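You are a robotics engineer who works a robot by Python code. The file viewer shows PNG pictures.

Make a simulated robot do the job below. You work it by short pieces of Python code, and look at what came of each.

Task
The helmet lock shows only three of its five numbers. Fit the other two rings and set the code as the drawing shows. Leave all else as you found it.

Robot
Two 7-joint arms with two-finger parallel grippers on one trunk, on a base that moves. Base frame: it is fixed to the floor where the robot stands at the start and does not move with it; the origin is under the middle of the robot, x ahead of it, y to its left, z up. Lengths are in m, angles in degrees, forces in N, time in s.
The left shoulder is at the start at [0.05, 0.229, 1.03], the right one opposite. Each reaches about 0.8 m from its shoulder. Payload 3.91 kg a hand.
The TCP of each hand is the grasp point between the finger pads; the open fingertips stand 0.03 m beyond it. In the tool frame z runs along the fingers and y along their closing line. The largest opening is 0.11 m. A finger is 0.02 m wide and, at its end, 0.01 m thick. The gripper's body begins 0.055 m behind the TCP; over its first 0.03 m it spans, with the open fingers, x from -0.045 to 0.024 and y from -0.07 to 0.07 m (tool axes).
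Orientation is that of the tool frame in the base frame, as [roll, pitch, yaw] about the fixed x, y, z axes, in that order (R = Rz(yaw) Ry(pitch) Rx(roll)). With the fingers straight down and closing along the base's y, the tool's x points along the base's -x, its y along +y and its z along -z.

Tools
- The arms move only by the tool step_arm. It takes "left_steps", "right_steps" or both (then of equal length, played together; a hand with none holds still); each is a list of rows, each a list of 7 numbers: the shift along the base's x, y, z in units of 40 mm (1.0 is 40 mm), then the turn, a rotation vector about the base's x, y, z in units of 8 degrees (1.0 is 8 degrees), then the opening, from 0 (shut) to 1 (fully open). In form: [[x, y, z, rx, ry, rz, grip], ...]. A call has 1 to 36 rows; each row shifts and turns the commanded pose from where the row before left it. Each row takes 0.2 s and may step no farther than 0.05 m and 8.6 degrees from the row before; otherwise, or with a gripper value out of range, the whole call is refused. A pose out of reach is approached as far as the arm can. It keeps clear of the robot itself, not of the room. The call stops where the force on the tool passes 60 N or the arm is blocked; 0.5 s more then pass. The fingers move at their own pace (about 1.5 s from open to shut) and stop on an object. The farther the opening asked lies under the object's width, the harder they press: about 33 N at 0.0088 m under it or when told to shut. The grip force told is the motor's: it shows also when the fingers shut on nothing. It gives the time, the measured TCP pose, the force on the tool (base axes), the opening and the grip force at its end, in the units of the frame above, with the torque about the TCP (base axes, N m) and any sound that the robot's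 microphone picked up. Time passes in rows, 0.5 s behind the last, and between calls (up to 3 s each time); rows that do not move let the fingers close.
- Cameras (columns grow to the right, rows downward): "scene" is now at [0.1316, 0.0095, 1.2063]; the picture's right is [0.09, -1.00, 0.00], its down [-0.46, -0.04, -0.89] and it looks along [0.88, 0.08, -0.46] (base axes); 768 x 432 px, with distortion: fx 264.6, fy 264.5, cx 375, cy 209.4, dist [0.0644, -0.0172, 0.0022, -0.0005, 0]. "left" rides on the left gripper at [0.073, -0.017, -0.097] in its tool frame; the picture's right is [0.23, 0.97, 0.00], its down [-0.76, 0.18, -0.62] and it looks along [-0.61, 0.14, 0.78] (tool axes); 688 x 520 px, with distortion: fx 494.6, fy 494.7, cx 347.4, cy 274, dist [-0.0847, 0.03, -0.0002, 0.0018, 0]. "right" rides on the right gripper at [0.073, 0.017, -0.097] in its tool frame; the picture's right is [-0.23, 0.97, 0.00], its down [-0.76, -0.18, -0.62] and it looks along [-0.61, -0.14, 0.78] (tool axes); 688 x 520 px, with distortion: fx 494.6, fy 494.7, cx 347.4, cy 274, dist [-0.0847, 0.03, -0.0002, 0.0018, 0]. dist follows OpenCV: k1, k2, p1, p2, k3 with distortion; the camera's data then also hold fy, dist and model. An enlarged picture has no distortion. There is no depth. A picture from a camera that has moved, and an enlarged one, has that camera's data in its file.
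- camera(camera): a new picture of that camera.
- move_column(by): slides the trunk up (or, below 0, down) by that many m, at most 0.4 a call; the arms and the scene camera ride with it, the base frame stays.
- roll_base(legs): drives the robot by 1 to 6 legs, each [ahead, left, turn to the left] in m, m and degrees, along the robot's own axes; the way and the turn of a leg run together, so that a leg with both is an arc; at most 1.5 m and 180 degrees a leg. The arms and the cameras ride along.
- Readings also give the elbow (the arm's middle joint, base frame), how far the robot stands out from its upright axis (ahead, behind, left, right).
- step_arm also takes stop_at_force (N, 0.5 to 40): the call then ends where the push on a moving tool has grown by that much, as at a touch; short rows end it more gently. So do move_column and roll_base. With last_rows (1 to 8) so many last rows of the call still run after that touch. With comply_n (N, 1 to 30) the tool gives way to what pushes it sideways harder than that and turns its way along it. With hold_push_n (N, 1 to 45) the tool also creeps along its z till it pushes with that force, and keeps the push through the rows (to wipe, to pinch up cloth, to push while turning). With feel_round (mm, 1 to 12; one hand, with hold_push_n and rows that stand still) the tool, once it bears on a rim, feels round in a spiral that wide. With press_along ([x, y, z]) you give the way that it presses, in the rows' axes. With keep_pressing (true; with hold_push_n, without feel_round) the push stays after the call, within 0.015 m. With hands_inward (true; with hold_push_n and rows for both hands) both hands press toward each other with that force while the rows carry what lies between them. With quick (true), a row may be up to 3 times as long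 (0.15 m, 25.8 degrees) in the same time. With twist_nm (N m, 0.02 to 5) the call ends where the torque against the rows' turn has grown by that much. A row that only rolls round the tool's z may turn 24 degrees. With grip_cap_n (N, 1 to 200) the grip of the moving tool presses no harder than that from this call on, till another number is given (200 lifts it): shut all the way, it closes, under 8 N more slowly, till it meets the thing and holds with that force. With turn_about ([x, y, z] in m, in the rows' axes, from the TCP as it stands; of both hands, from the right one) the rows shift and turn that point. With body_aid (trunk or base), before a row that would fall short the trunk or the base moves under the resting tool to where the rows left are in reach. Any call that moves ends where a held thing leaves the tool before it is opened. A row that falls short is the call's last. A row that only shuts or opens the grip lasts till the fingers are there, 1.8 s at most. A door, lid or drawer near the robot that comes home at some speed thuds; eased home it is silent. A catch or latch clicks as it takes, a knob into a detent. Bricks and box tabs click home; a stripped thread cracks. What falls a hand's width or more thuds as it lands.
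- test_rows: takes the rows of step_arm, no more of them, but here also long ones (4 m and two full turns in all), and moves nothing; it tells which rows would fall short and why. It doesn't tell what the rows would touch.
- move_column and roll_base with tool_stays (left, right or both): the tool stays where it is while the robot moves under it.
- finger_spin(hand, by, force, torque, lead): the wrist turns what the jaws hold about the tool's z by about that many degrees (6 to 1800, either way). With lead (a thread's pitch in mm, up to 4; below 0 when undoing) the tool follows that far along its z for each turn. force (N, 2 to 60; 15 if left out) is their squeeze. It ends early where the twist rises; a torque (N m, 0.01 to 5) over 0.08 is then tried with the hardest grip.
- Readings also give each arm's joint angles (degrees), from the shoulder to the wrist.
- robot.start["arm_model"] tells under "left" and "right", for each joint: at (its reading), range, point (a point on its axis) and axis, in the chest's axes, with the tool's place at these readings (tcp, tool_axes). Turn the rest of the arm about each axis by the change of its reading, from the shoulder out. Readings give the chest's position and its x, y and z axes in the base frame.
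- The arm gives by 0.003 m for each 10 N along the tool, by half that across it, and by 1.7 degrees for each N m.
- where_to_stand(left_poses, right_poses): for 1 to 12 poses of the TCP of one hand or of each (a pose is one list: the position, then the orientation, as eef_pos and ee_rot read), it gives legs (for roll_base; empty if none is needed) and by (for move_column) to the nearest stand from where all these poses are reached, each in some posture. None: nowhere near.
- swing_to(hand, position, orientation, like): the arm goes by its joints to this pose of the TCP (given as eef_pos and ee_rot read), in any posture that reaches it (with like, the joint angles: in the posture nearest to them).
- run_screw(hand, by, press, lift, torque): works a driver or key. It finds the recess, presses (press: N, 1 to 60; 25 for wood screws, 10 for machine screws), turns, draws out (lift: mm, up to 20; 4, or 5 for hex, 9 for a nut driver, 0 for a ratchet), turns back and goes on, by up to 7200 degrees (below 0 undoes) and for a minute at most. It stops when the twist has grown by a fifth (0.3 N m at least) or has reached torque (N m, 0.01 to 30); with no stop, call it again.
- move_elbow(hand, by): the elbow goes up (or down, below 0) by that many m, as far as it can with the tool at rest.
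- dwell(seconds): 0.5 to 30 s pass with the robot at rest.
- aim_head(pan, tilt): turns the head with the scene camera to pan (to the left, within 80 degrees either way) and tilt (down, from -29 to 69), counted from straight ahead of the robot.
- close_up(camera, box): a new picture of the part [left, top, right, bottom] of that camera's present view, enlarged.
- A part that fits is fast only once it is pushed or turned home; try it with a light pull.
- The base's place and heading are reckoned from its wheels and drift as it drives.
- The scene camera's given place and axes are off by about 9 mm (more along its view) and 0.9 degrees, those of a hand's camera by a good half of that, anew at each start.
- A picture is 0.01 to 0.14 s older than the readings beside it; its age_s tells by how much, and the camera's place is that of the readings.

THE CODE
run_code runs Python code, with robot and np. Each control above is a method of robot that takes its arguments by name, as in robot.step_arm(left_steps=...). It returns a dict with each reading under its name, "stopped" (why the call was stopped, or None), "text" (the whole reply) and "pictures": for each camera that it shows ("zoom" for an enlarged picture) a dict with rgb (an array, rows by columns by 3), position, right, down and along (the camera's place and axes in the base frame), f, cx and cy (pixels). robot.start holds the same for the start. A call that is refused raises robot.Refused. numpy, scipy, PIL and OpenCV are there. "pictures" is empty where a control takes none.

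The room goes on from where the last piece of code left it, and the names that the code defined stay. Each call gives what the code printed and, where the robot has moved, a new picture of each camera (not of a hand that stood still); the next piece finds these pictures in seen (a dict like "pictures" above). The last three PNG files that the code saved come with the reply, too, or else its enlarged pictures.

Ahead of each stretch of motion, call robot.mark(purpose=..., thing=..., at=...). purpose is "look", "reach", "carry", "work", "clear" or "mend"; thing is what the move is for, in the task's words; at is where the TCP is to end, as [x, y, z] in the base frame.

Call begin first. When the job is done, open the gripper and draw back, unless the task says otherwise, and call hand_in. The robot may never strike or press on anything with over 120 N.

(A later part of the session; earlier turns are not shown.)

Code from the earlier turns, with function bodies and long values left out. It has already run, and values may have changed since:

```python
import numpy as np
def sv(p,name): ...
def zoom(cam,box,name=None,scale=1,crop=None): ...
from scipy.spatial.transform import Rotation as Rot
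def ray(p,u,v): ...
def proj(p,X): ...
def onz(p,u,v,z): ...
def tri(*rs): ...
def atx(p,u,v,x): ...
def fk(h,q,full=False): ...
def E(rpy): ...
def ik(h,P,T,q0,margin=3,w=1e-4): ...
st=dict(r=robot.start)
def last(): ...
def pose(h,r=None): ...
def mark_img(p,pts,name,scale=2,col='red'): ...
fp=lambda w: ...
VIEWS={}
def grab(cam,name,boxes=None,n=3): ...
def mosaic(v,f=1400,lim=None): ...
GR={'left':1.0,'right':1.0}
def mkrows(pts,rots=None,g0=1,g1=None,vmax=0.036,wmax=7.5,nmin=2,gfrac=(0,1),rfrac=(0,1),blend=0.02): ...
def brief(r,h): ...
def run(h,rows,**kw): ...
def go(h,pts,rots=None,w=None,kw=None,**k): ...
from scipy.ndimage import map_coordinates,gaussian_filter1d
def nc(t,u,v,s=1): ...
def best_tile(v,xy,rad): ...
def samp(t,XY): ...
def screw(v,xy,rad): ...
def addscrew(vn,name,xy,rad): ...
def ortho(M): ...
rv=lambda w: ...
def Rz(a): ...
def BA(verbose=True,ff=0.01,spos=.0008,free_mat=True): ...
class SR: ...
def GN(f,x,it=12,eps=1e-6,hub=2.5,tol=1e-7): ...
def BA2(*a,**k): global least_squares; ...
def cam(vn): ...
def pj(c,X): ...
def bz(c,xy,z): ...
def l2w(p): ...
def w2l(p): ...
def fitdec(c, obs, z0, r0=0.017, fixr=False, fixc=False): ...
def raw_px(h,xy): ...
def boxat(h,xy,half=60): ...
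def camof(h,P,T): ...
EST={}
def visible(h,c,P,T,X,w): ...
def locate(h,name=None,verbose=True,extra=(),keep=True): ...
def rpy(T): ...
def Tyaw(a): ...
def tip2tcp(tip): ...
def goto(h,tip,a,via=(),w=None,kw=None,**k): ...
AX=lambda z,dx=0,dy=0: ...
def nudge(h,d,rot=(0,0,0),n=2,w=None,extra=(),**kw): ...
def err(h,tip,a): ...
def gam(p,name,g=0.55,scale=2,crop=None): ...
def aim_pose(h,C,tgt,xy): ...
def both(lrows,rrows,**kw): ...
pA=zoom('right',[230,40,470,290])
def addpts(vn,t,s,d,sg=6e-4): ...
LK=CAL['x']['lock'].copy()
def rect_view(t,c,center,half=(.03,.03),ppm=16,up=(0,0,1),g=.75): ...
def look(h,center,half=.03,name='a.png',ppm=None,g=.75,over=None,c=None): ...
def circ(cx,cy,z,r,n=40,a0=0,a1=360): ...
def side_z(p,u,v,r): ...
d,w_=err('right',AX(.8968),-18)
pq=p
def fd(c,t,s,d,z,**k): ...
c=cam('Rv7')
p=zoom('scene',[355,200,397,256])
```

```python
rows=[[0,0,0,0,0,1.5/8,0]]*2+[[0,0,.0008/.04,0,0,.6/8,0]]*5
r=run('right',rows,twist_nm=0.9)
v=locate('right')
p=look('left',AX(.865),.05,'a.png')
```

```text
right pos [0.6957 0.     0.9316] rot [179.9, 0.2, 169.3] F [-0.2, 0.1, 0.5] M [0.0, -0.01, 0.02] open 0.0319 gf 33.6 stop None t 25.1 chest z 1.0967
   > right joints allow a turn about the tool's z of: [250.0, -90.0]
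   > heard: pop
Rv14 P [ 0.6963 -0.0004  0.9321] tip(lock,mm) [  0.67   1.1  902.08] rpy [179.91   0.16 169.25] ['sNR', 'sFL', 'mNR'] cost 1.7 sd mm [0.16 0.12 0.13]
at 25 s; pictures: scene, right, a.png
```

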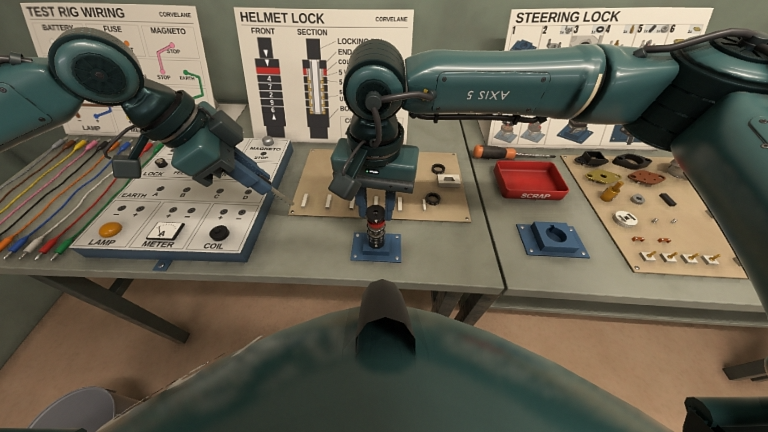

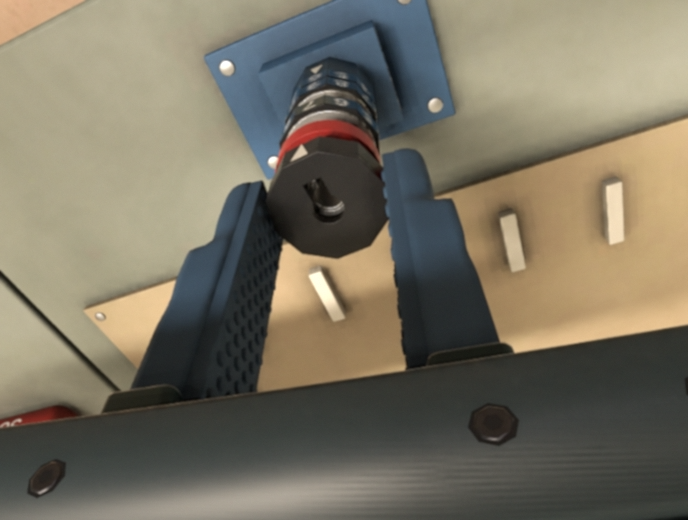

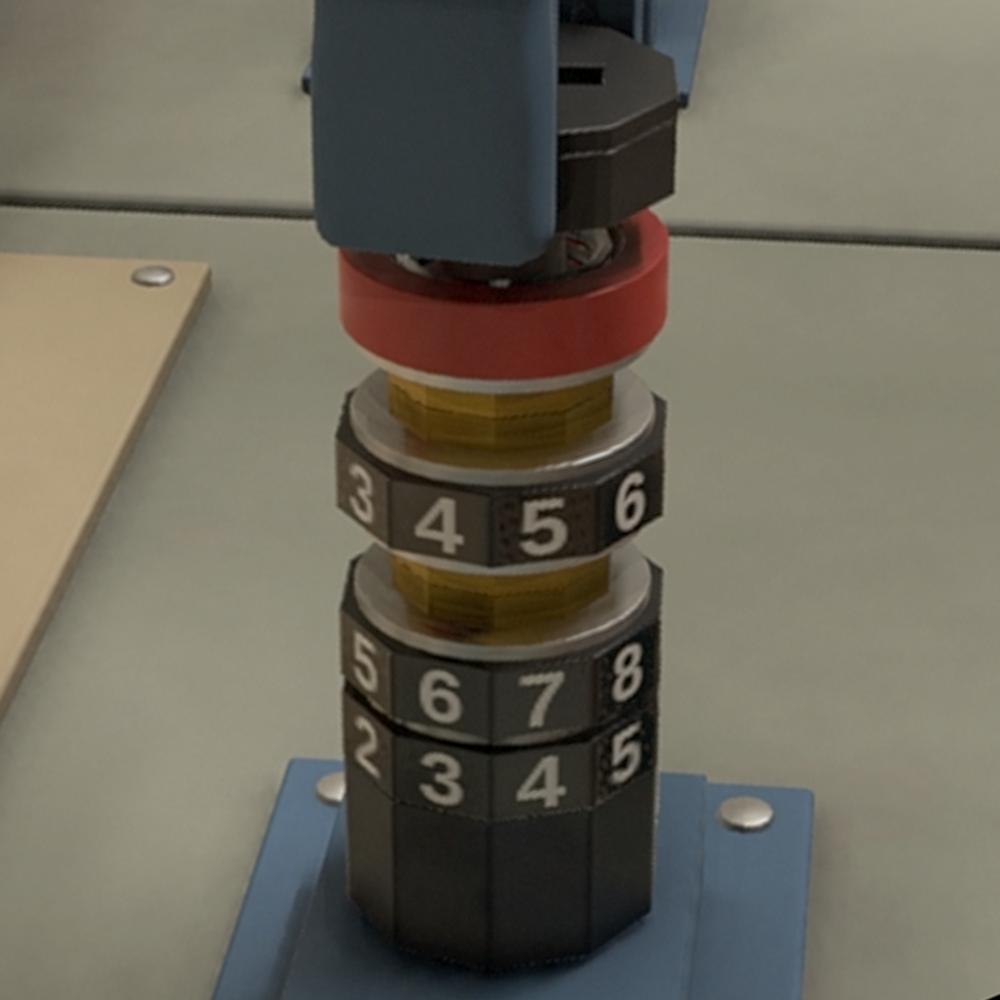

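```python
SH=dict(cap=dict(no=10,ao=.016,ni=0,ai=0,H=.010),ring=dict(no=10,ao=.016,ni=10,ai=.01125,H=.008),collar=dict(no=0,ao=.016,ni=0,ai=.0117,H=.008),
        washer=dict(no=0,ao=.015,ni=0,ai=.009,H=.0016),sleeve=dict(no=10,ao=.0108,ni=0,ai=.009,H=.008),tube=dict(no=0,ao=.0065,ni=0,ai=.004,H=.066),body=dict(no=10,ao=.016,ni=0,ai=0,H=.017),spring=dict(no=0,ao=.0106,ni=0,ai=.0086,H=.009))
# a part: (shape, [x,y,ztop (lock frame), yaw deg, tilt x, tilt y (rad)])
def pframe(q):
    q=np.r_[q,np.zeros(6-len(q))];return l2w(q[:3])[0],Rz(LK[2])@rv(np.array([q[4],q[5],0]))@Rz(q[3])
def rho(p,n):
    r=np.hypot(p[...,0],p[...,1])
    if not n: return r
    a=np.arctan2(p[...,1],p[...,0]);s=2*np.pi/n;return r*np.cos((a+s/2)%s-s/2)
def inside(sol,X,e=.00015):
    if sol[0]=='fing':
        _,P,T,w=sol;p=(X-P)@T;y=np.abs(p[...,1])
        return ((np.abs(p[...,0])<.0112)&(y>w/2-.0004)&(y<w/2+.012)&(p[...,2]<.0308)&(p[...,2]>-.06))|((np.abs(p[...,0])<.013)&(y>w/2)&(y<w/2+.019)&(p[...,2]<.008)&(p[...,2]>-.06))
    s=SH[sol[0]] if isinstance(sol[0],str) else sol[0];o,Rm=pframe(sol[1]);p=(X-o)@Rm
    m=(p[...,2]<-e)&(p[...,2]>-s['H']+e)&(rho(p,s['no'])<s['ao']-e)
    return m&(rho(p,s['ni'])>s['ai']+e) if s['ai'] else m
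def loop(n,a,z,k=60):
    if n:
        out=[]
        for i in range(n):
            t=2*np.pi*i/n;nr=np.array([np.cos(t),np.sin(t),0]);tg=np.array([-np.sin(t),np.cos(t),0])
            for s in np.linspace(-.75,.75,k//n): out.append((nr*a+tg*s*a*np.tan(np.pi/n)+[0,0,z],tg,nr))
    else: out=[(np.array([a*np.cos(t),a*np.sin(t),z]),np.array([-np.sin(t),np.cos(t),0]),np.array([np.cos(t),np.sin(t),0])) for t in np.linspace(0,2*np.pi,k,endpoint=False)]
    return [np.array(x) for x in zip(*out)]
def model(s,which):
    o=[]
    for wh in which:
        n,a=(s['no'],s['ao']) if wh[0]=='o' else (s['ni'],s['ai'])
        if a: p,t,nr=loop(n,a,0 if wh[1]=='t' else -s['H']);o.append((p,t,nr,np.array([wh]*len(p))))
    return [np.concatenate(x) for x in zip(*o)]
def fingers(h): P,T=EST[h][:2];return ('fing',P,T,st['r'][h+'_opening'])
def edge_meas(v,xy,nrm,rng):
    out=np.full(len(xy),np.nan);strg=np.zeros(len(xy));ts=[best_tile(v,x,rng*1.1) for x in xy]
    for t in {id(t):t for t in ts if t is not None}.values():
        i=np.array([k for k in range(len(xy)) if ts[k] is t]);stp=.5/t['f'];S=np.arange(-int(rng/stp)-6,int(rng/stp)+7)*stp
        tg=nrm[i][:,::-1]*[1,-1]
        c=np.mean([samp(t,(xy[i]+tg*k*1.5/t['f'])[:,None]+nrm[i][:,None]*S[None,:,None]) for k in(-2,-1,0,1,2)],0)
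        g=np.linalg.norm(gaussian_filter1d(np.sqrt(c+4)*16,2.2,axis=1,order=1),axis=2)
        gw=g*np.exp(-.5*(S/rng/1.1)**2);k=gw[:,6:-6].argmax(1)+6;j=np.arange(len(i))
        for _ in range(2): k=np.clip(k+(g[j,k+1]>g[j,k])*1-(g[j,k-1]>g[j,k])*1,2,len(S)-3)
        a,b,cc=g[j,k-1],g[j,k],g[j,k+1];ok=(b>=a)&(b>=cc)&(b>1.0)
        out[i]=np.where(ok,S[k]+stp*np.clip(.5*(a-cc)/(a-2*b+cc-1e-9),-1,1),np.nan);strg[i]=b
    return out,strg
def fit(shape,q0,views,occ=(),which=('ot','ob','it','ib'),sd=(3e-3,3e-3,2e-3,8,1e-5,1e-5),dims=None,rngs=(.0012,.0007,.0004,.00025,.00025),verbose=True,label=''):
    s0=dict(SH[shape] if isinstance(shape,str) else shape);q0=np.r_[q0,np.zeros(6-len(q0))];dims=dims or {};dk=list(dims)
    x0=np.r_[q0,[s0[k] for k in dk]];x=x0.copy();sds=np.r_[sd,[1e-5]*(6-len(sd)),[dims[k] for k in dk]]
    sh=lambda x:{**s0,**dict(zip(dk,x[6:]))}
    def world(x):
        p,t,nr,wh=model(sh(x),which);o,Rm=pframe(x[:6]);return p@Rm.T+o,t@Rm.T,nr@Rm.T,wh
    for rng in rngs:
        X,Tg,Nr,wh=world(x);M=[]
        for vn in views:
            c=cam(vn);d=c[0]-X;D=np.linalg.norm(d,axis=1);d/=D[:,None]
            Q=X[:,None]+d[:,None]*np.r_[np.arange(.0006,.02,.0005),np.arange(.02,.07,.002)][None,:,None]
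            vis=~np.any([inside(so,Q).any(1) for so in [(sh(x),x[:6])]],0)
            for so in occ: vis&=~inside(so,Q,e=-.0002 if so[0]!='fing' else 0)[:,1:].any(1)
            fac=(Nr*d).sum(1)
            vis&=~((wh=='ob')&(fac<.08))&~((wh=='ib')&(fac>-.15))
            i=np.where(vis)[0]
            if not len(i): continue
            xy=pj(c,X[i]);tg=pj(c,X[i]+Tg[i]*1e-4)-xy;tg/=np.linalg.norm(tg,axis=1)[:,None];nrm=tg[:,::-1]*[1,-1]
            off,strg=edge_meas(VIEWS[vn],xy,nrm,rng/D.mean());ok=~np.isnan(off)
            M.append((vn,c,i[ok],(xy+nrm*np.nan_to_num(off)[:,None])[ok],nrm[ok],D.mean(),np.clip(strg[ok]/5,.3,1)))
        sg=max(rng/4,6e-5)
        def f(x):
            X=world(x)[0]
            return np.concatenate([((pj(c,X[i])-m)*nrm).sum(1)*D*w/sg for vn,c,i,m,nrm,D,w in M]+[(x-x0)/sds*3])
        s=GN(f,x,it=6,hub=1.0);x=s.x
    r=s.fun[:-len(x)]*sg
    if verbose: print(label or shape,'xyz mm',np.round(x[:3]*1000,2),'yaw %.2f'%x[3],'tilt',np.round(np.degrees(x[4:6]),2),{k:round(float(v)*1000,2) for k,v in zip(dk,x[6:])},'n',[len(m[2]) for m in M],'med %.3f mm, in %.2f'%(np.median(np.abs(r))*1000,np.mean(np.abs(r)<1e-4)))
    X=world(x)[0];FIT['pts']={m[0]:X[m[2]] for m in M};FIT['dims']=sh(x)
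    return x[:6]
FIT={}
def overlay(h,center,half,name,extra=(),**k): return look(h,center,half,name,over=[FIT['pts'].get(EST[h][2],np.zeros((0,3)))]+list(extra),**k)
def inhand(h,q):
    """a part's top centre in the tool frame (mm, z from the fingertips) and its yaw against the hand's"""
    P,T=EST[h][:2];o,Rm=pframe(q);return np.round(((o-P)@T-[0,0,.03])*1000,2),round(float(q[3]-handyaw(h)),2)
def handyaw(h): return (rpy(EST[h][1])[2]-180-LK[2]+180)%360-180
vL=locate('left')
look('right',AX(.905),.024,None);look('left',AX(.9),.024,None)
V=lambda *hs:[EST[h][2] for h in hs]
q=fit('cap',[.0005,.001,.9095,6],V('right'),occ=[fingers('right')],label='cap R')
q=fit('cap',q,V('right','left'),occ=[fingers('right')],label='cap RL');print(inhand('right',q))
overlay('right',AX(.905),.024,'a.png');overlay('left',AX(.9),.024,'b.png')
qcap=q
```

```text
Lv15 P [0.7331 0.1958 0.9591] tip(lock,mm) [ 31.   186.96 932.08] rpy [179.85  25.8  108.95] ['sNR', 'sNL', 'sFL', 'mNR', 'mNL', 'mFL'] cost 3.0 sd mm [0.15 0.13 0.15]
cap R xyz mm [  0.09   1.05 909.13] yaw 5.46 tilt [ 0. -0.] {} n [69] med 0.026 mm, in 0.83
cap RL xyz mm [ -0.25   1.22 909.99] yaw 5.50 tilt [0. 0.] {} n [71, 25] med 0.081 mm, in 0.54
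(array([ 0.91,  0.01, -7.91]), 12.91)
at 25 s; pictures: a.png, b.png
```

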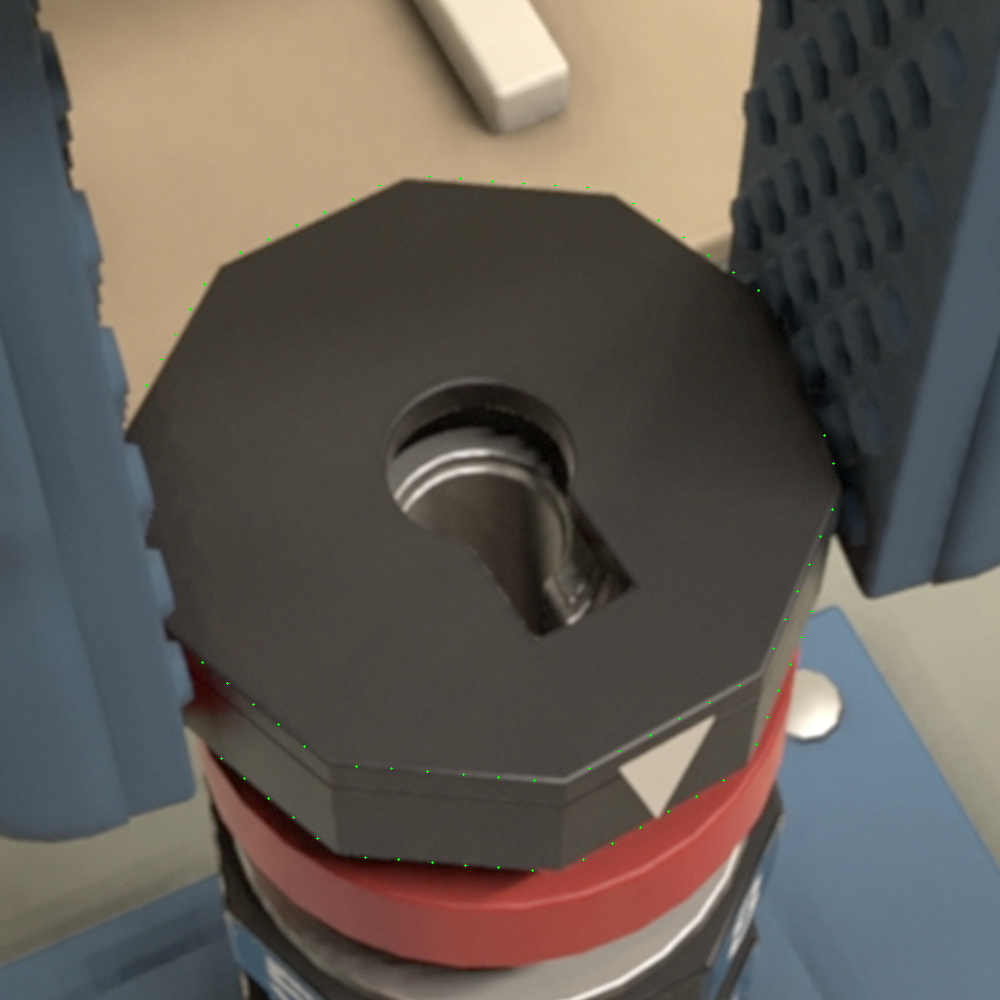

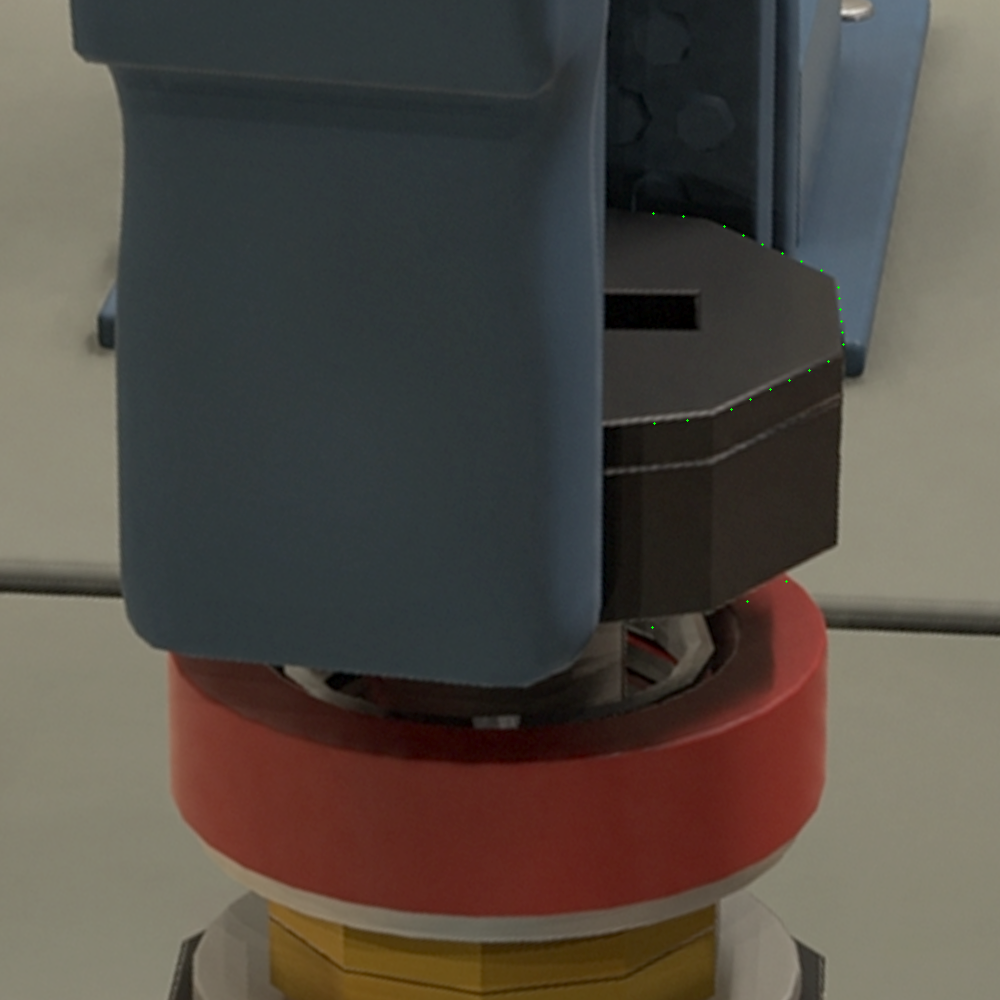

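```python
q=fit('cap',qcap,V('right','left'),occ=[fingers('right')],sd=(3e-3,3e-3,2e-3,8,.05,.05),dims=dict(ao=1e-3,H=1e-3),label='cap RL');print(inhand('right',q))
overlay('right',AX(.905),.024,'a.png');overlay('left',AX(.9),.024,'b.png')
qcap=q
# earlier views, cap at home
q=fit('cap',[0,0,.905,0],['Rv7','Lv8','L2'],sd=(3e-3,3e-3,2e-3,8,.05,.05),dims=dict(ao=1e-3,H=1e-3),label='cap home')
capq=('cap',q)
qc=fit('collar',[0,0,.8937,0],['Rv7','Lv8','L2'],occ=[capq],dims=dict(ao=1e-3,H=1e-3),which=('ot','ob'),label='collar home')
q2=fit('ring',[0,0,.874,0],['Rv7','Lv8','L2'],occ=[capq,('collar',qc),('washer',[0,0,.8756,0]),('sleeve',[0,0,.8836,0])],dims=dict(ao=1e-3,H=1e-3),which=('ot','ob'),label='ring2 home')
```

```text
cap RL xyz mm [ -0.36   1.27 909.98] yaw 5.42 tilt [0.33 0.44] {'ao': 15.95, 'H': 9.53} n [71, 30] med 0.036 mm, in 0.88
(array([ 1.02,  0.05, -7.9 ]), 12.83)
cap home xyz mm [  0.14   0.08 905.31] yaw -0.16 tilt [-0.81  0.84] {'ao': 15.91, 'H': 9.94} n [78, 31, 73] med 0.054 mm, in 0.74
collar home xyz mm [ -0.31   0.09 893.69] yaw 0.01 tilt [ 0. -0.] {'ao': 15.57, 'H': 7.93} n [28, 39, 24] med 0.065 mm, in 0.63
ring2 home xyz mm [ -0.22  -0.07 874.07] yaw 1.09 tilt [-0. -0.] {'ao': 15.99, 'H': 7.57} n [44, 62, 52] med 0.084 mm, in 0.58
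at 25 s; pictures: a.png, b.png
```

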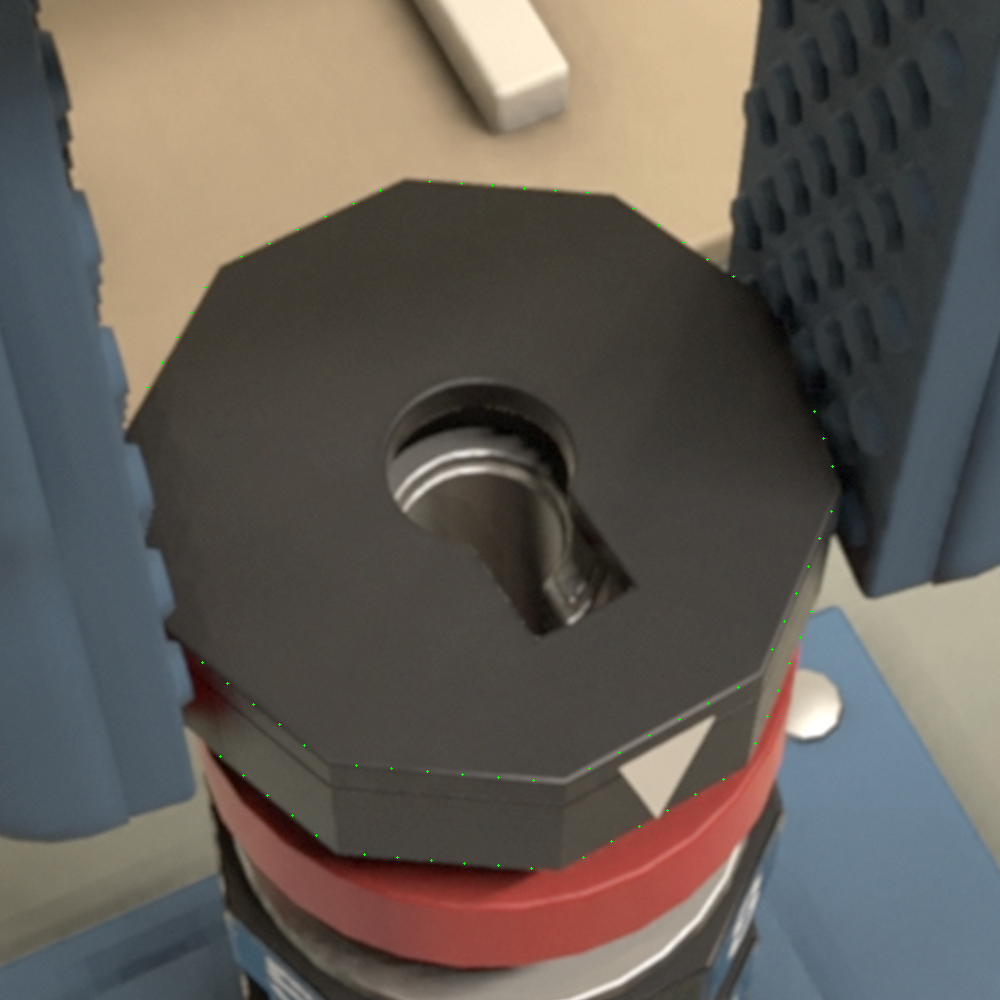

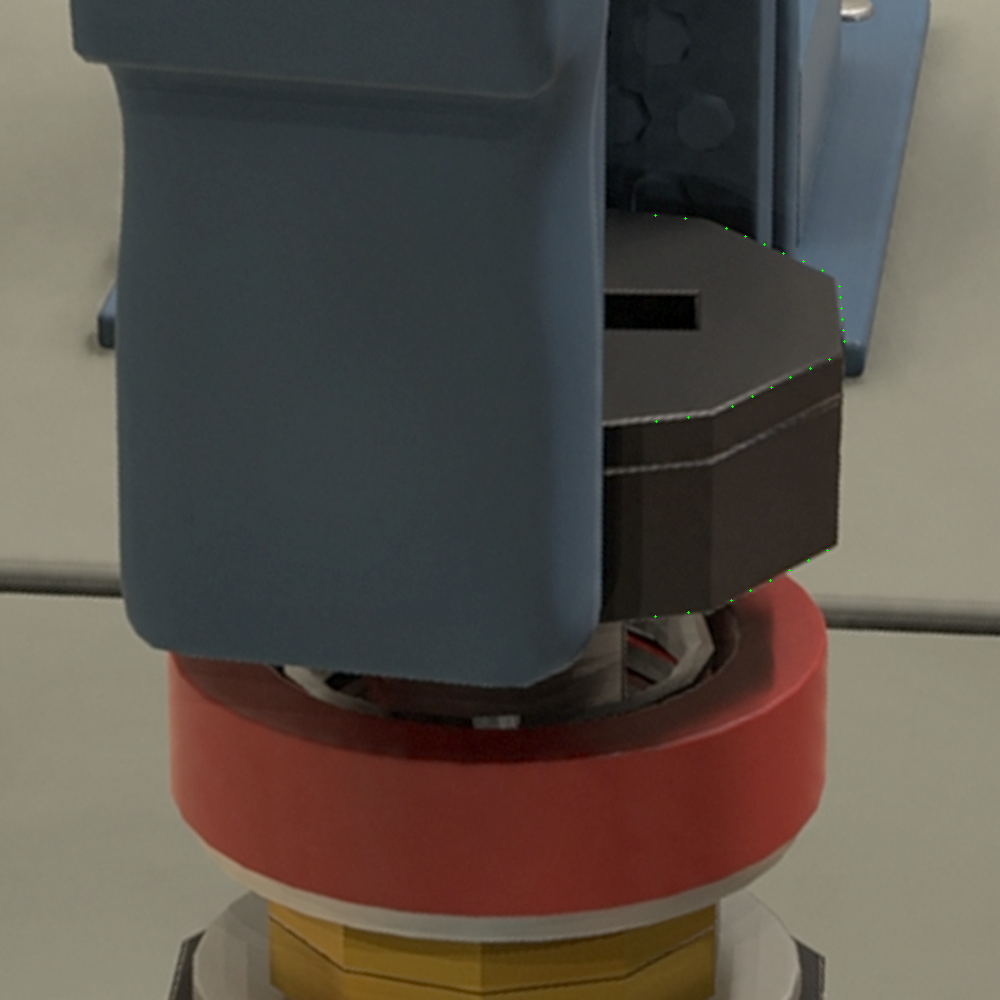

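```python
SH['cap'].update(ao=.01595,H=.0096)
LW=lambda x,y,z:l2w([x,y,z])[0]
SPOT=dict(cap=(.222,-.06),collar=(.175,.005),ring2=(.175,-.06))
P,T=EST['right'][:2];tip=P+T@[0,0,.03]
robot.mark(purpose='carry',thing='end cap',at=list(tip2tcp(LW(*SPOT['cap'],.8062))))
r=goto('right',LW(*SPOT['cap'],.8115),-12.8,via=[tip+[0,0,.035],LW(*SPOT['cap'],.89)],blend=[.02,.045],rfrac=(.1,.9),vmax=.036)
v=locate('right',verbose=2)
p=look('left',AX(.89),.025,'a.png')
p=look('right',LW(*SPOT['cap'],.815),.03,'b.png')
```

```text
right pos [ 0.914  -0.0754  0.8417] rot [-179.9, -0.1, 163.6] F [0.1, 0.9, 1.2] M [-0.02, 0.04, 0.0] open 0.0319 gf 32.9 stop None t 28.1 chest z 1.0966
   > right joints allow a turn about the tool's z of: [290.0, -40.0]
Rv16 P [ 0.9134 -0.0748  0.8418] tip(lock,mm) [221.68 -60.64 811.76] rpy [180.08  -0.08 163.66] [] cost 1.4 sd mm [0.57 0.57 0.57]
at 28 s; pictures: scene, right, a.png, b.png
```

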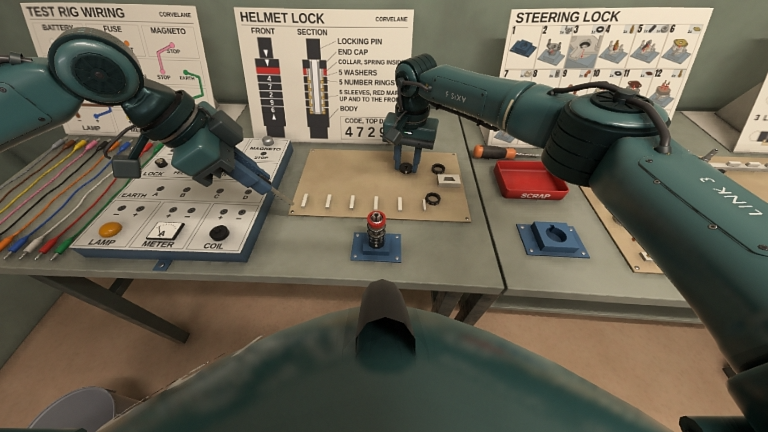

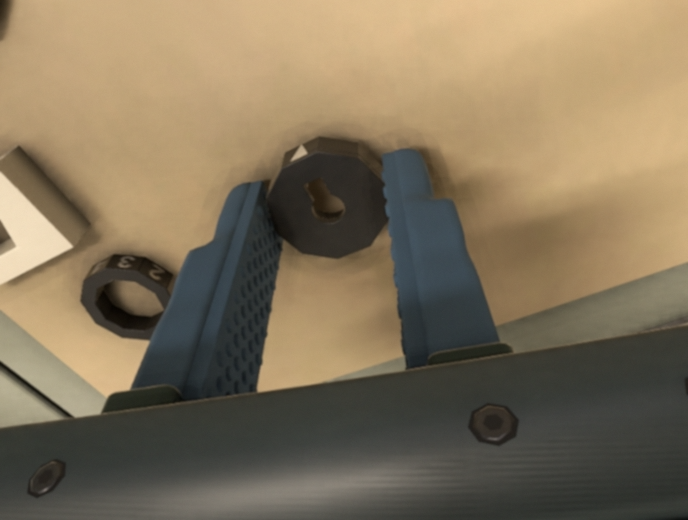

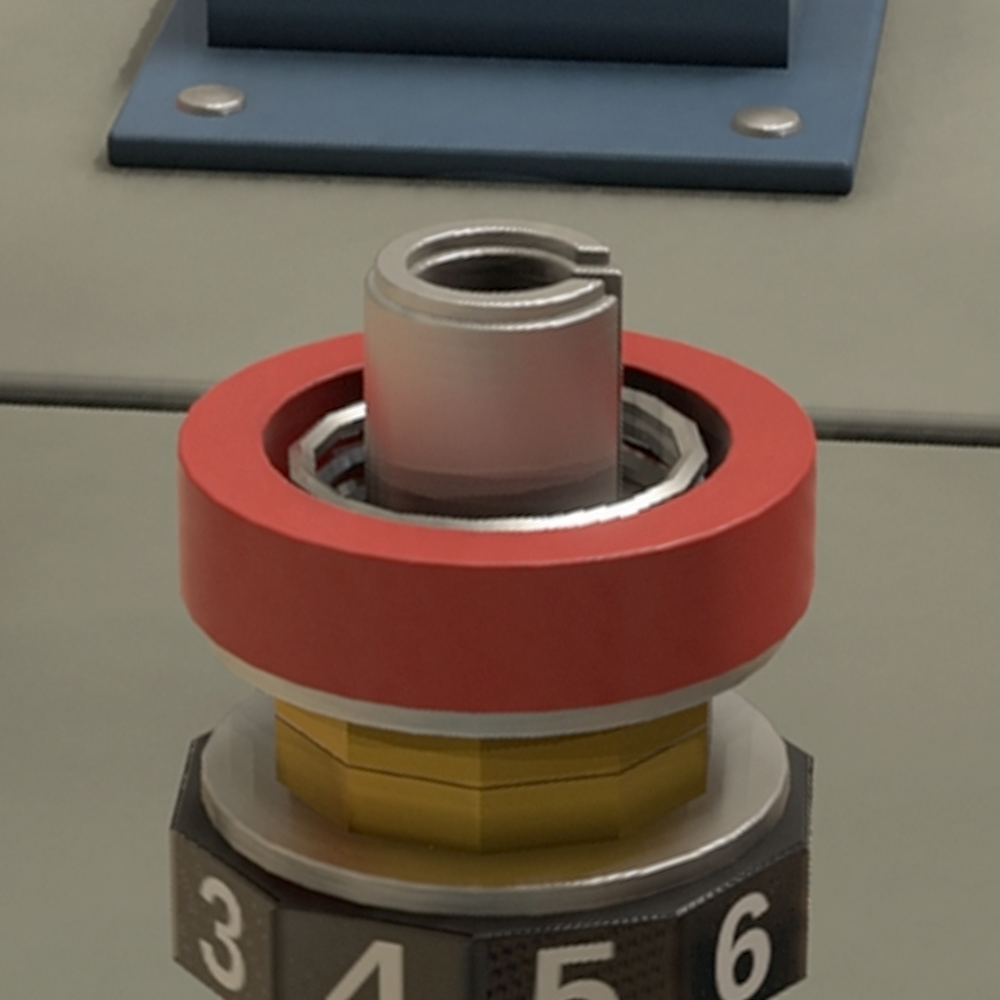

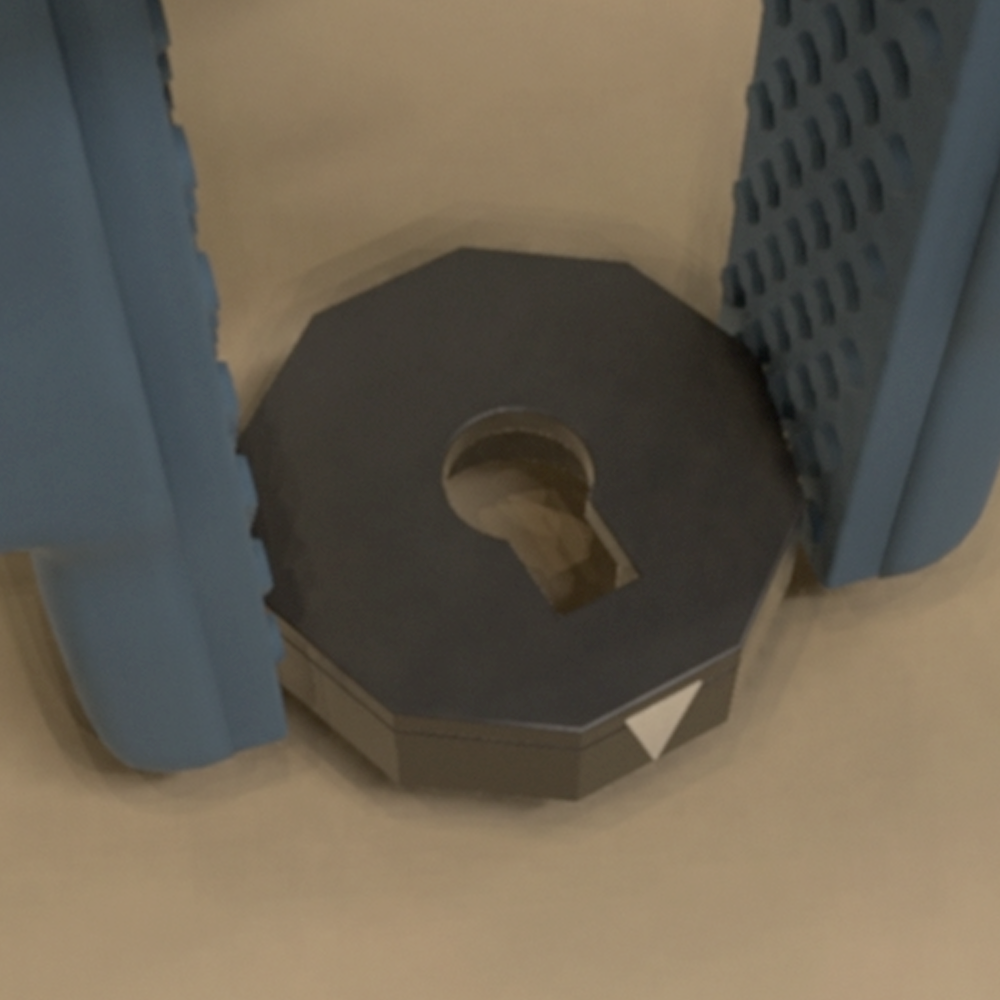

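```python
r=run('right',[[0,0,-.002/.04,0,0,0,0]]+[[0,0,-.0008/.04,0,0,0,0]]*8,stop_at_force=2.5)
v=locate('right')
vL=locate('left');look('left',AX(.89),.025,None)
occ=[('tube',[0,0,.903,0])]
qt=fit(dict(no=0,ao=.006,ni=0,ai=.0045,H=.001),[0,0,.903,0],V('left'),which=('ot','it'),sd=(1e-3,1e-5,2e-3,1e-3),dims=dict(ao=1e-3,ai=1e-3),label='tube tip')
qc=fit('collar',[0,0,.8937,0],V('left'),occ=occ,which=('ot','ob','it'),sd=(1e-3,1e-5,2e-3,1e-3),dims=dict(ao=1e-3,ai=1e-3,H=1e-3))
overlay('left',AX(.89),.025,'a.png')
```

```text
right pos [ 0.9136 -0.0748  0.8351] rot [-179.9, -0.1, 163.6] F [-1.3, -0.3, 2.0] M [0.03, 0.0, 0.0] open 0.0319 gf 33.1 stop stopped in row 7 (right hand): the force on the tool changed by as much as was asked; the commanded pose now lies on the row's line, as far along as the tool got t 29.9 chest z 1.0966
   > right joints allow a turn about the tool's z of: [290.0, -40.0]
   > stopped in row 7 (right hand): the force on the tool changed by as much as was asked; the commanded pose now lies on the row's line, as far along as the tool got
Rv17 P [ 0.913  -0.0749  0.8354] tip(lock,mm) [221.26 -60.71 805.42] rpy [180.1   -0.07 163.71] [] cost 1.6 sd mm [0.57 0.57 0.57]
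Lv18 P [0.7329 0.1959 0.9591] tip(lock,mm) [ 30.76 187.07 932.08] rpy [179.86  25.83 108.96] ['sNR', 'sNL', 'sFL', 'mNL', 'mFL'] cost 2.5 sd mm [0.15 0.15 0.16]
tube tip xyz mm [  0.08   0.   902.8 ] yaw -0.00 tilt [ 0. -0.] {'ao': 5.81, 'ai': 4.3} n [116] med 0.063 mm, in 0.67
collar xyz mm [  0.03   0.   893.45] yaw 0.00 tilt [-0. -0.] {'ao': 15.85, 'ai': 11.63, 'H': 7.7} n [126] med 0.027 mm, in 0.92
at 30 s; pictures: scene, right, a.png
```

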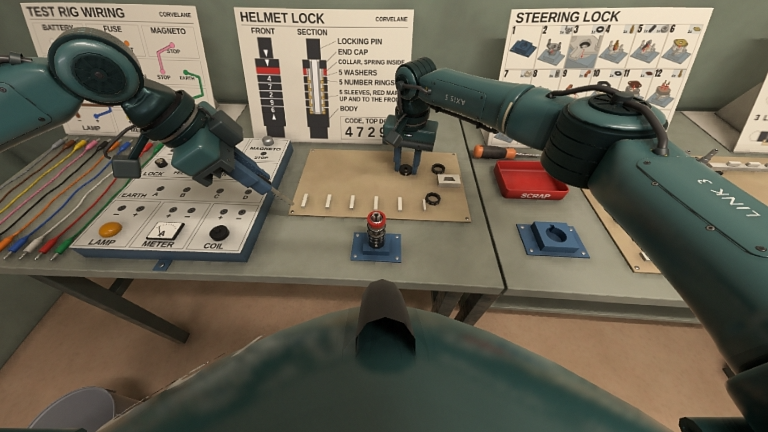

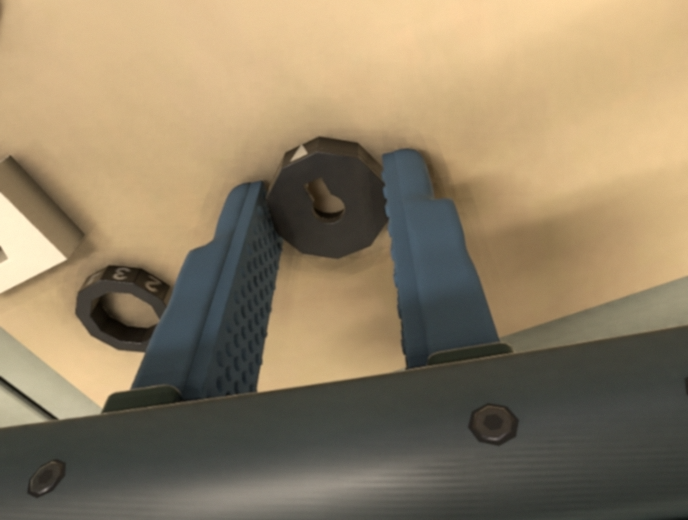

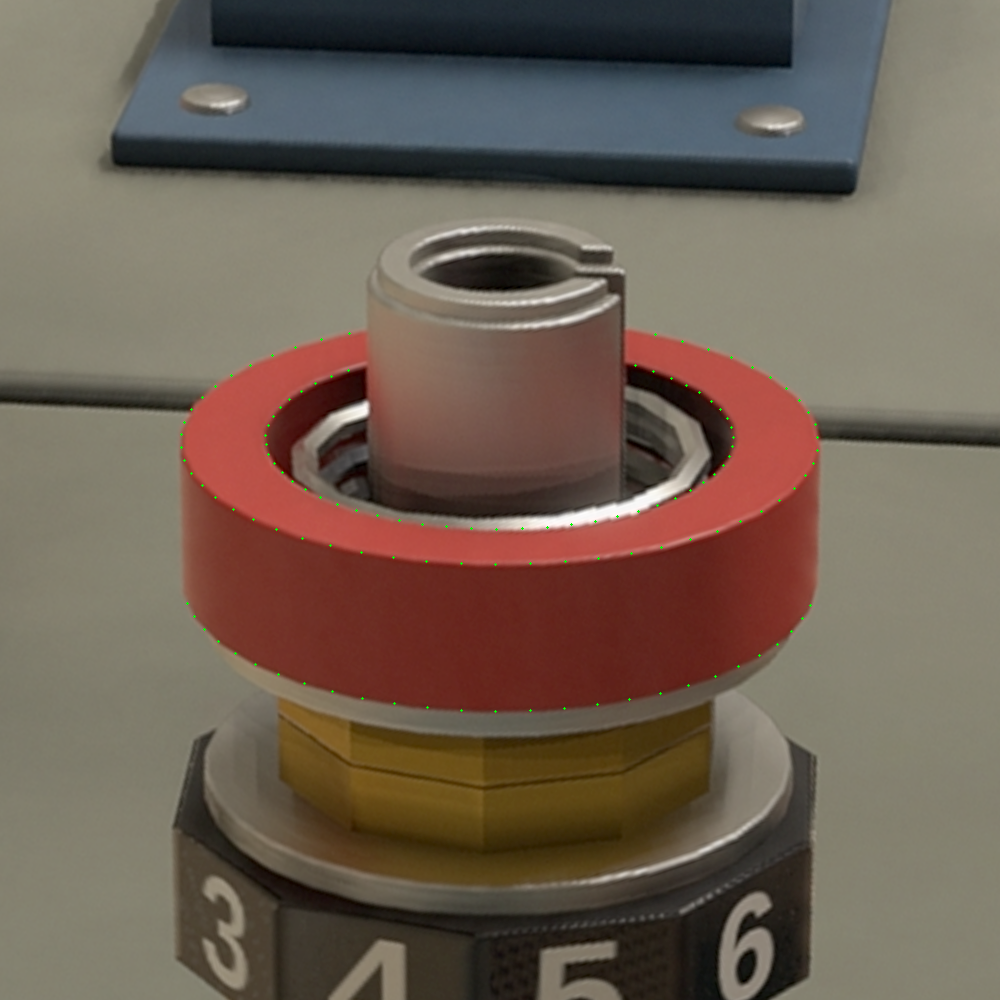

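```python
ZM=.8039
SH['collar'].update(ao=.01585,ai=.01163,H=.0077)
PARTS={'cap':[.2203,-.0605,ZM+.0096,0]}
def tipnow(h): P,T=EST[h][:2];return P+T@[0,0,.03]
def release(h,w):
    return run(h,[[0,0,0,0,0,0,w/.11]])
def leave_to(h,w0,tip,a,zsafe,w=None,up=.02,down=.03,**k):
    """open to w0, rise, travel at zsafe, come straight down to tip"""
    P,T=EST[h][:2];t0=tipnow(h);tip=np.array(tip);Tt=Tyaw(a)
    via=[np.r_[t0[:2],max(zsafe,t0[2]+2*up)],np.r_[tip[:2],max(zsafe,tip[2]+2*down)],tip]
    b0=via[0][2]-t0[2]-up;b1=via[1][2]-tip[2]-down
    rows=mkrows([tip2tcp(p)-P for p in via],np.degrees(Rot.from_matrix(Tt@T.T).as_rotvec()),w0/.11 if w0 else GR[h],None if w is None else w/.11,blend=[b0,b1],rfrac=(.12,.8),gfrac=(.15,.7),**k)
    if w0: rows=[[0,0,0,0,0,0,w0/.11]]+rows
    r=run(h,rows);EST[h]=(tip2tcp(tip),Tt,None) if not r['stopped'] else (*pose(h),None);return r
robot.mark(purpose='clear',thing='end cap',at=list(EST['right'][0]))
release('right',.041)
robot.mark(purpose='reach',thing='collar',at=list(tip2tcp(AX(.8875))))
r=leave_to('right',None,AX(.8875),0,.935,up=.015,down=.02)
v=locate('right');vL=locate('left')
look('right',AX(.893),.025,None);look('left',AX(.89),.025,None)
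TUBE=('tube',[0,0,.903,0])
qc=fit('collar',[0,0,.8934,0],V('left','right'),occ=[TUBE,fingers('right')],which=('ot','ob','it'));print(inhand('right',qc))
overlay('right',AX(.893),.025,'a.png');overlay('left',AX(.89),.025,'b.png')
```

```text
right pos [ 0.9135 -0.0749  0.835 ] rot [-179.9, -0.1, 163.6] F [-0.5, 0.3, 0.1] M [0.0, -0.01, 0.01] open 0.0407 gf 0.1 stop None t 30.5 chest z 1.0966
   > right joints allow a turn about the tool's z of: [290.0, -40.0]
right pos [0.6948 0.0018 0.9167] rot [-179.9, 0.1, 176.6] F [0.1, 0.0, 0.4] M [-0.01, -0.02, -0.02] open 0.0407 gf 0.1 stop None t 34.1 chest z 1.0966
   > right joints allow a turn about the tool's z of: [260.0, -80.0]
Rv19 P [0.6954 0.0012 0.9165] tip(lock,mm) [ -0.36   2.52 886.48] rpy [180.12   0.08 176.63] ['sNR', 'sNL', 'sFR', 'sFL', 'mNR'] cost 2.2 sd mm [0.12 0.09 0.09]
Lv20 P [0.733  0.1958 0.9592] tip(lock,mm) [ 30.83 186.99 932.18] rpy [179.85  25.82 108.95] ['sNR', 'sNL', 'sFL', 'mNR', 'mNL', 'mFL'] cost 3.3 sd mm [0.15 0.13 0.15]
collar xyz mm [ -0.16  -0.02 893.41] yaw 3.31 tilt [0. 0.] {} n [34, 131] med 0.050 mm, in 0.76
(array([-0.22, -2.55, -6.92]), 3.34)
at 34 s; pictures: scene, right, a.png, b.png
```

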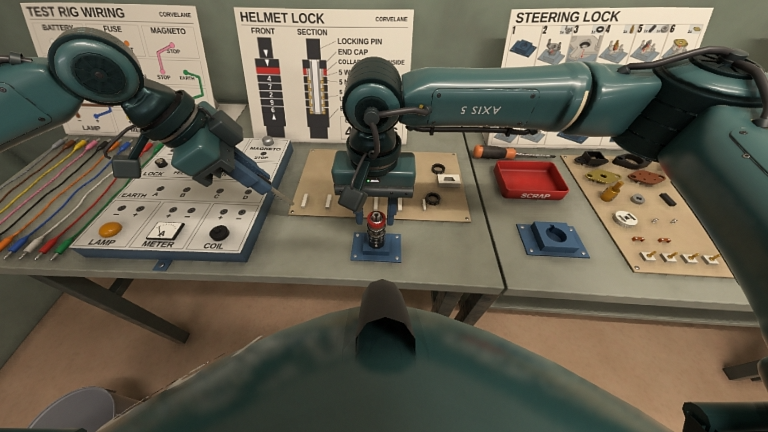

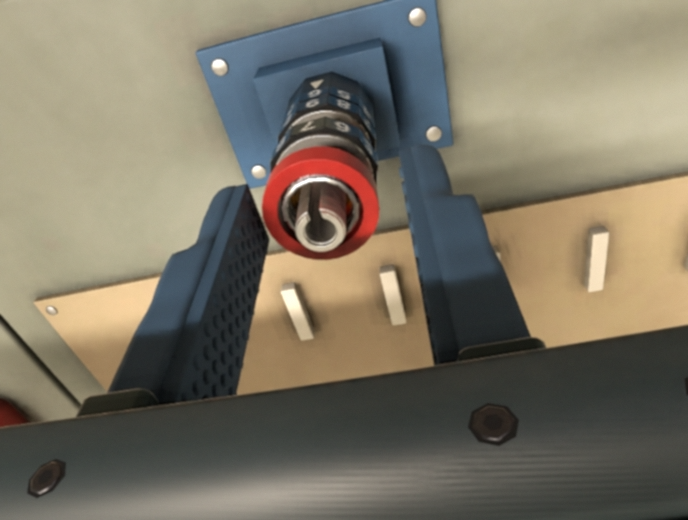

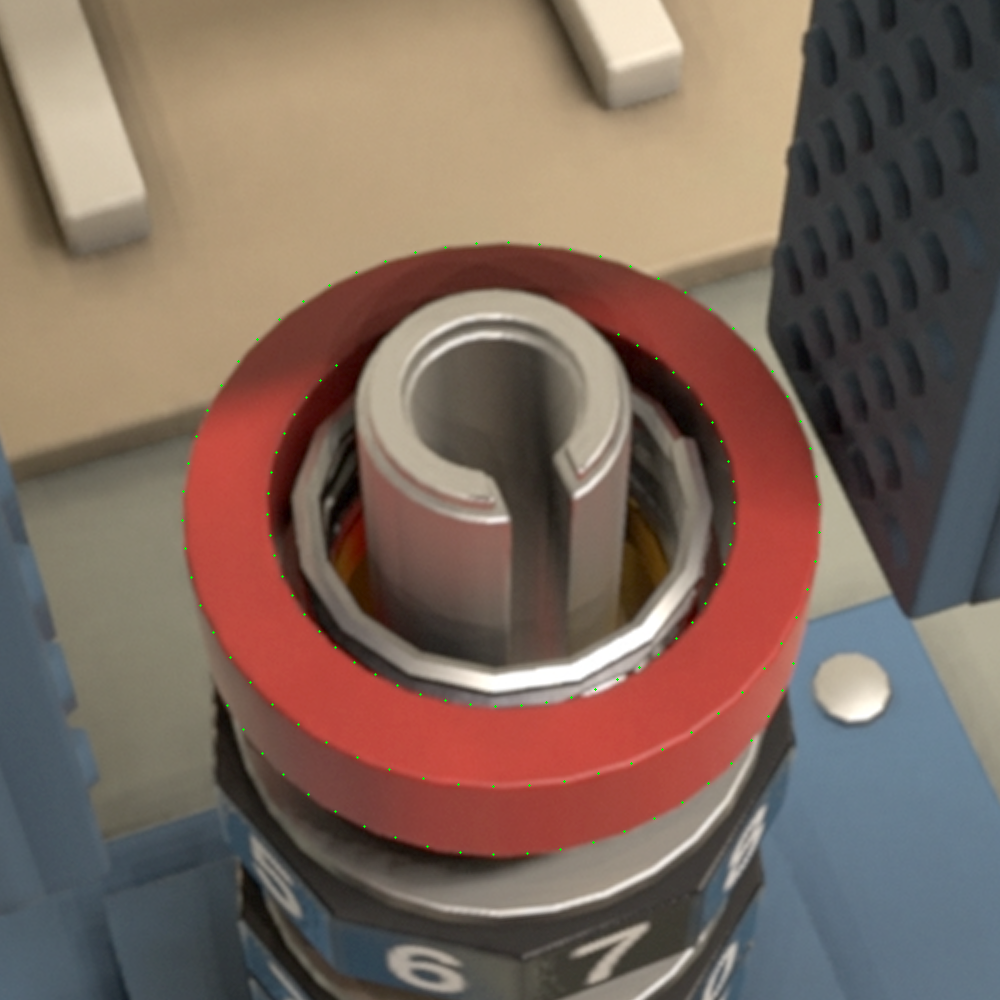

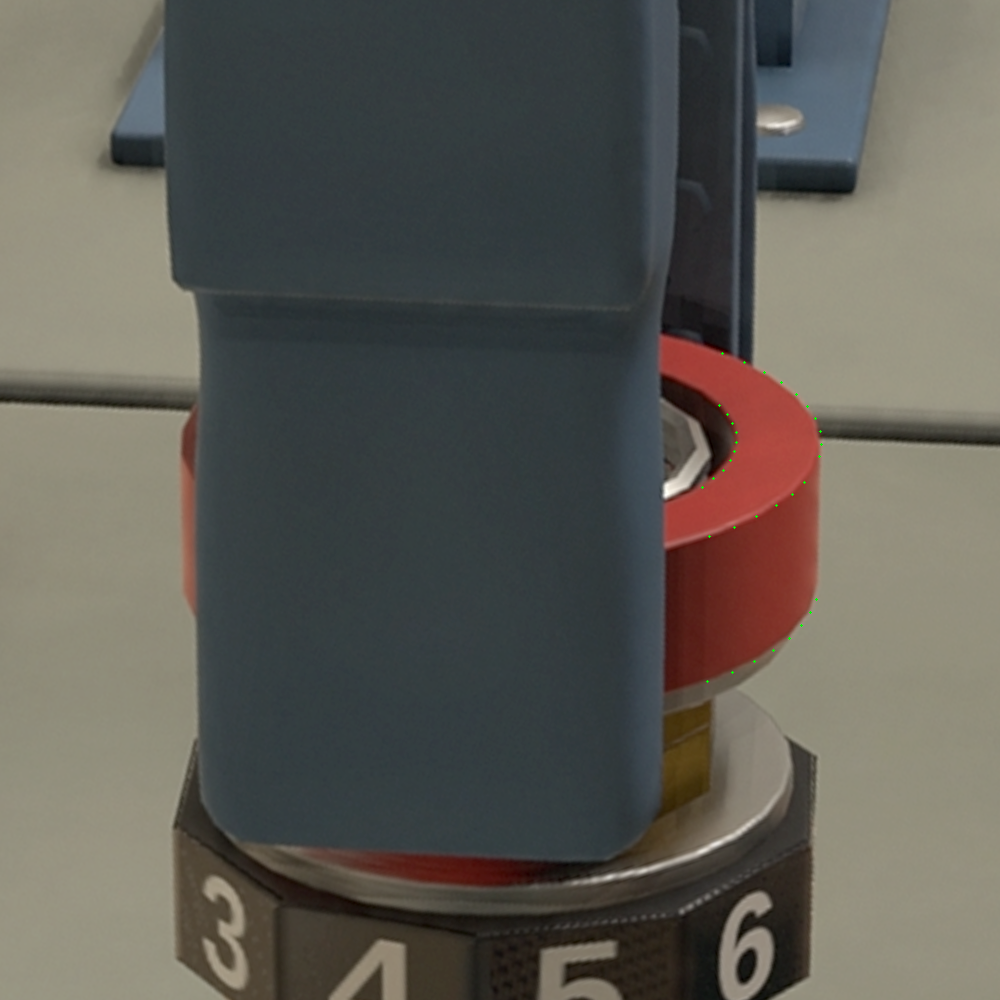

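```python
def centre_close(h,tip,a,w,close=True,gain=1.0):
    d,w_=err(h,tip,a);w_[:2]*=0.5
    print('nudge mm',np.round(d*1000,2),np.round(w_,2))
    return nudge(h,d*gain,w_,n=2,w=w,extra=[[0,0,0,0,0,0,0]] if close else ())
r=centre_close('right',AX(.8875),0,.037)
v=locate('right');look('right',AX(.893),.025,None)
qc=fit('collar',qc,V('right'),occ=[TUBE,fingers('right')],which=('ot','ob','it'));print(inhand('right',qc))
overlay('right',AX(.893),.025,'a.png');p=look('left',AX(.885),.025,'b.png')
```

```text
nudge mm [ 0.26 -2.61  1.02] [0.06 0.04 0.03]
right pos [ 0.696 -0.002  0.917] rot [179.7, 0.1, 176.6] F [0.3, 0.1, 0.1] M [0.01, -0.02, -0.02] open 0.0302 gf 33.1 stop None t 35.2 chest z 1.0966
   > right joints allow a turn about the tool's z of: [260.0, -80.0]
Rv21 P [ 0.6962 -0.0027  0.9182] tip(lock,mm) [  0.64  -1.06 888.24] rpy [179.63   0.07 176.6 ] ['sNR', 'sFR', 'sFL', 'mNR'] cost 2.4 sd mm [0.14 0.1  0.11]
collar xyz mm [  0.01  -1.25 892.91] yaw 3.62 tilt [0. 0.] {} n [111] med 0.041 mm, in 0.92
(array([ 0.63, -0.16, -4.67]), 3.68)
at 35 s; pictures: scene, right, a.png, b.png
```

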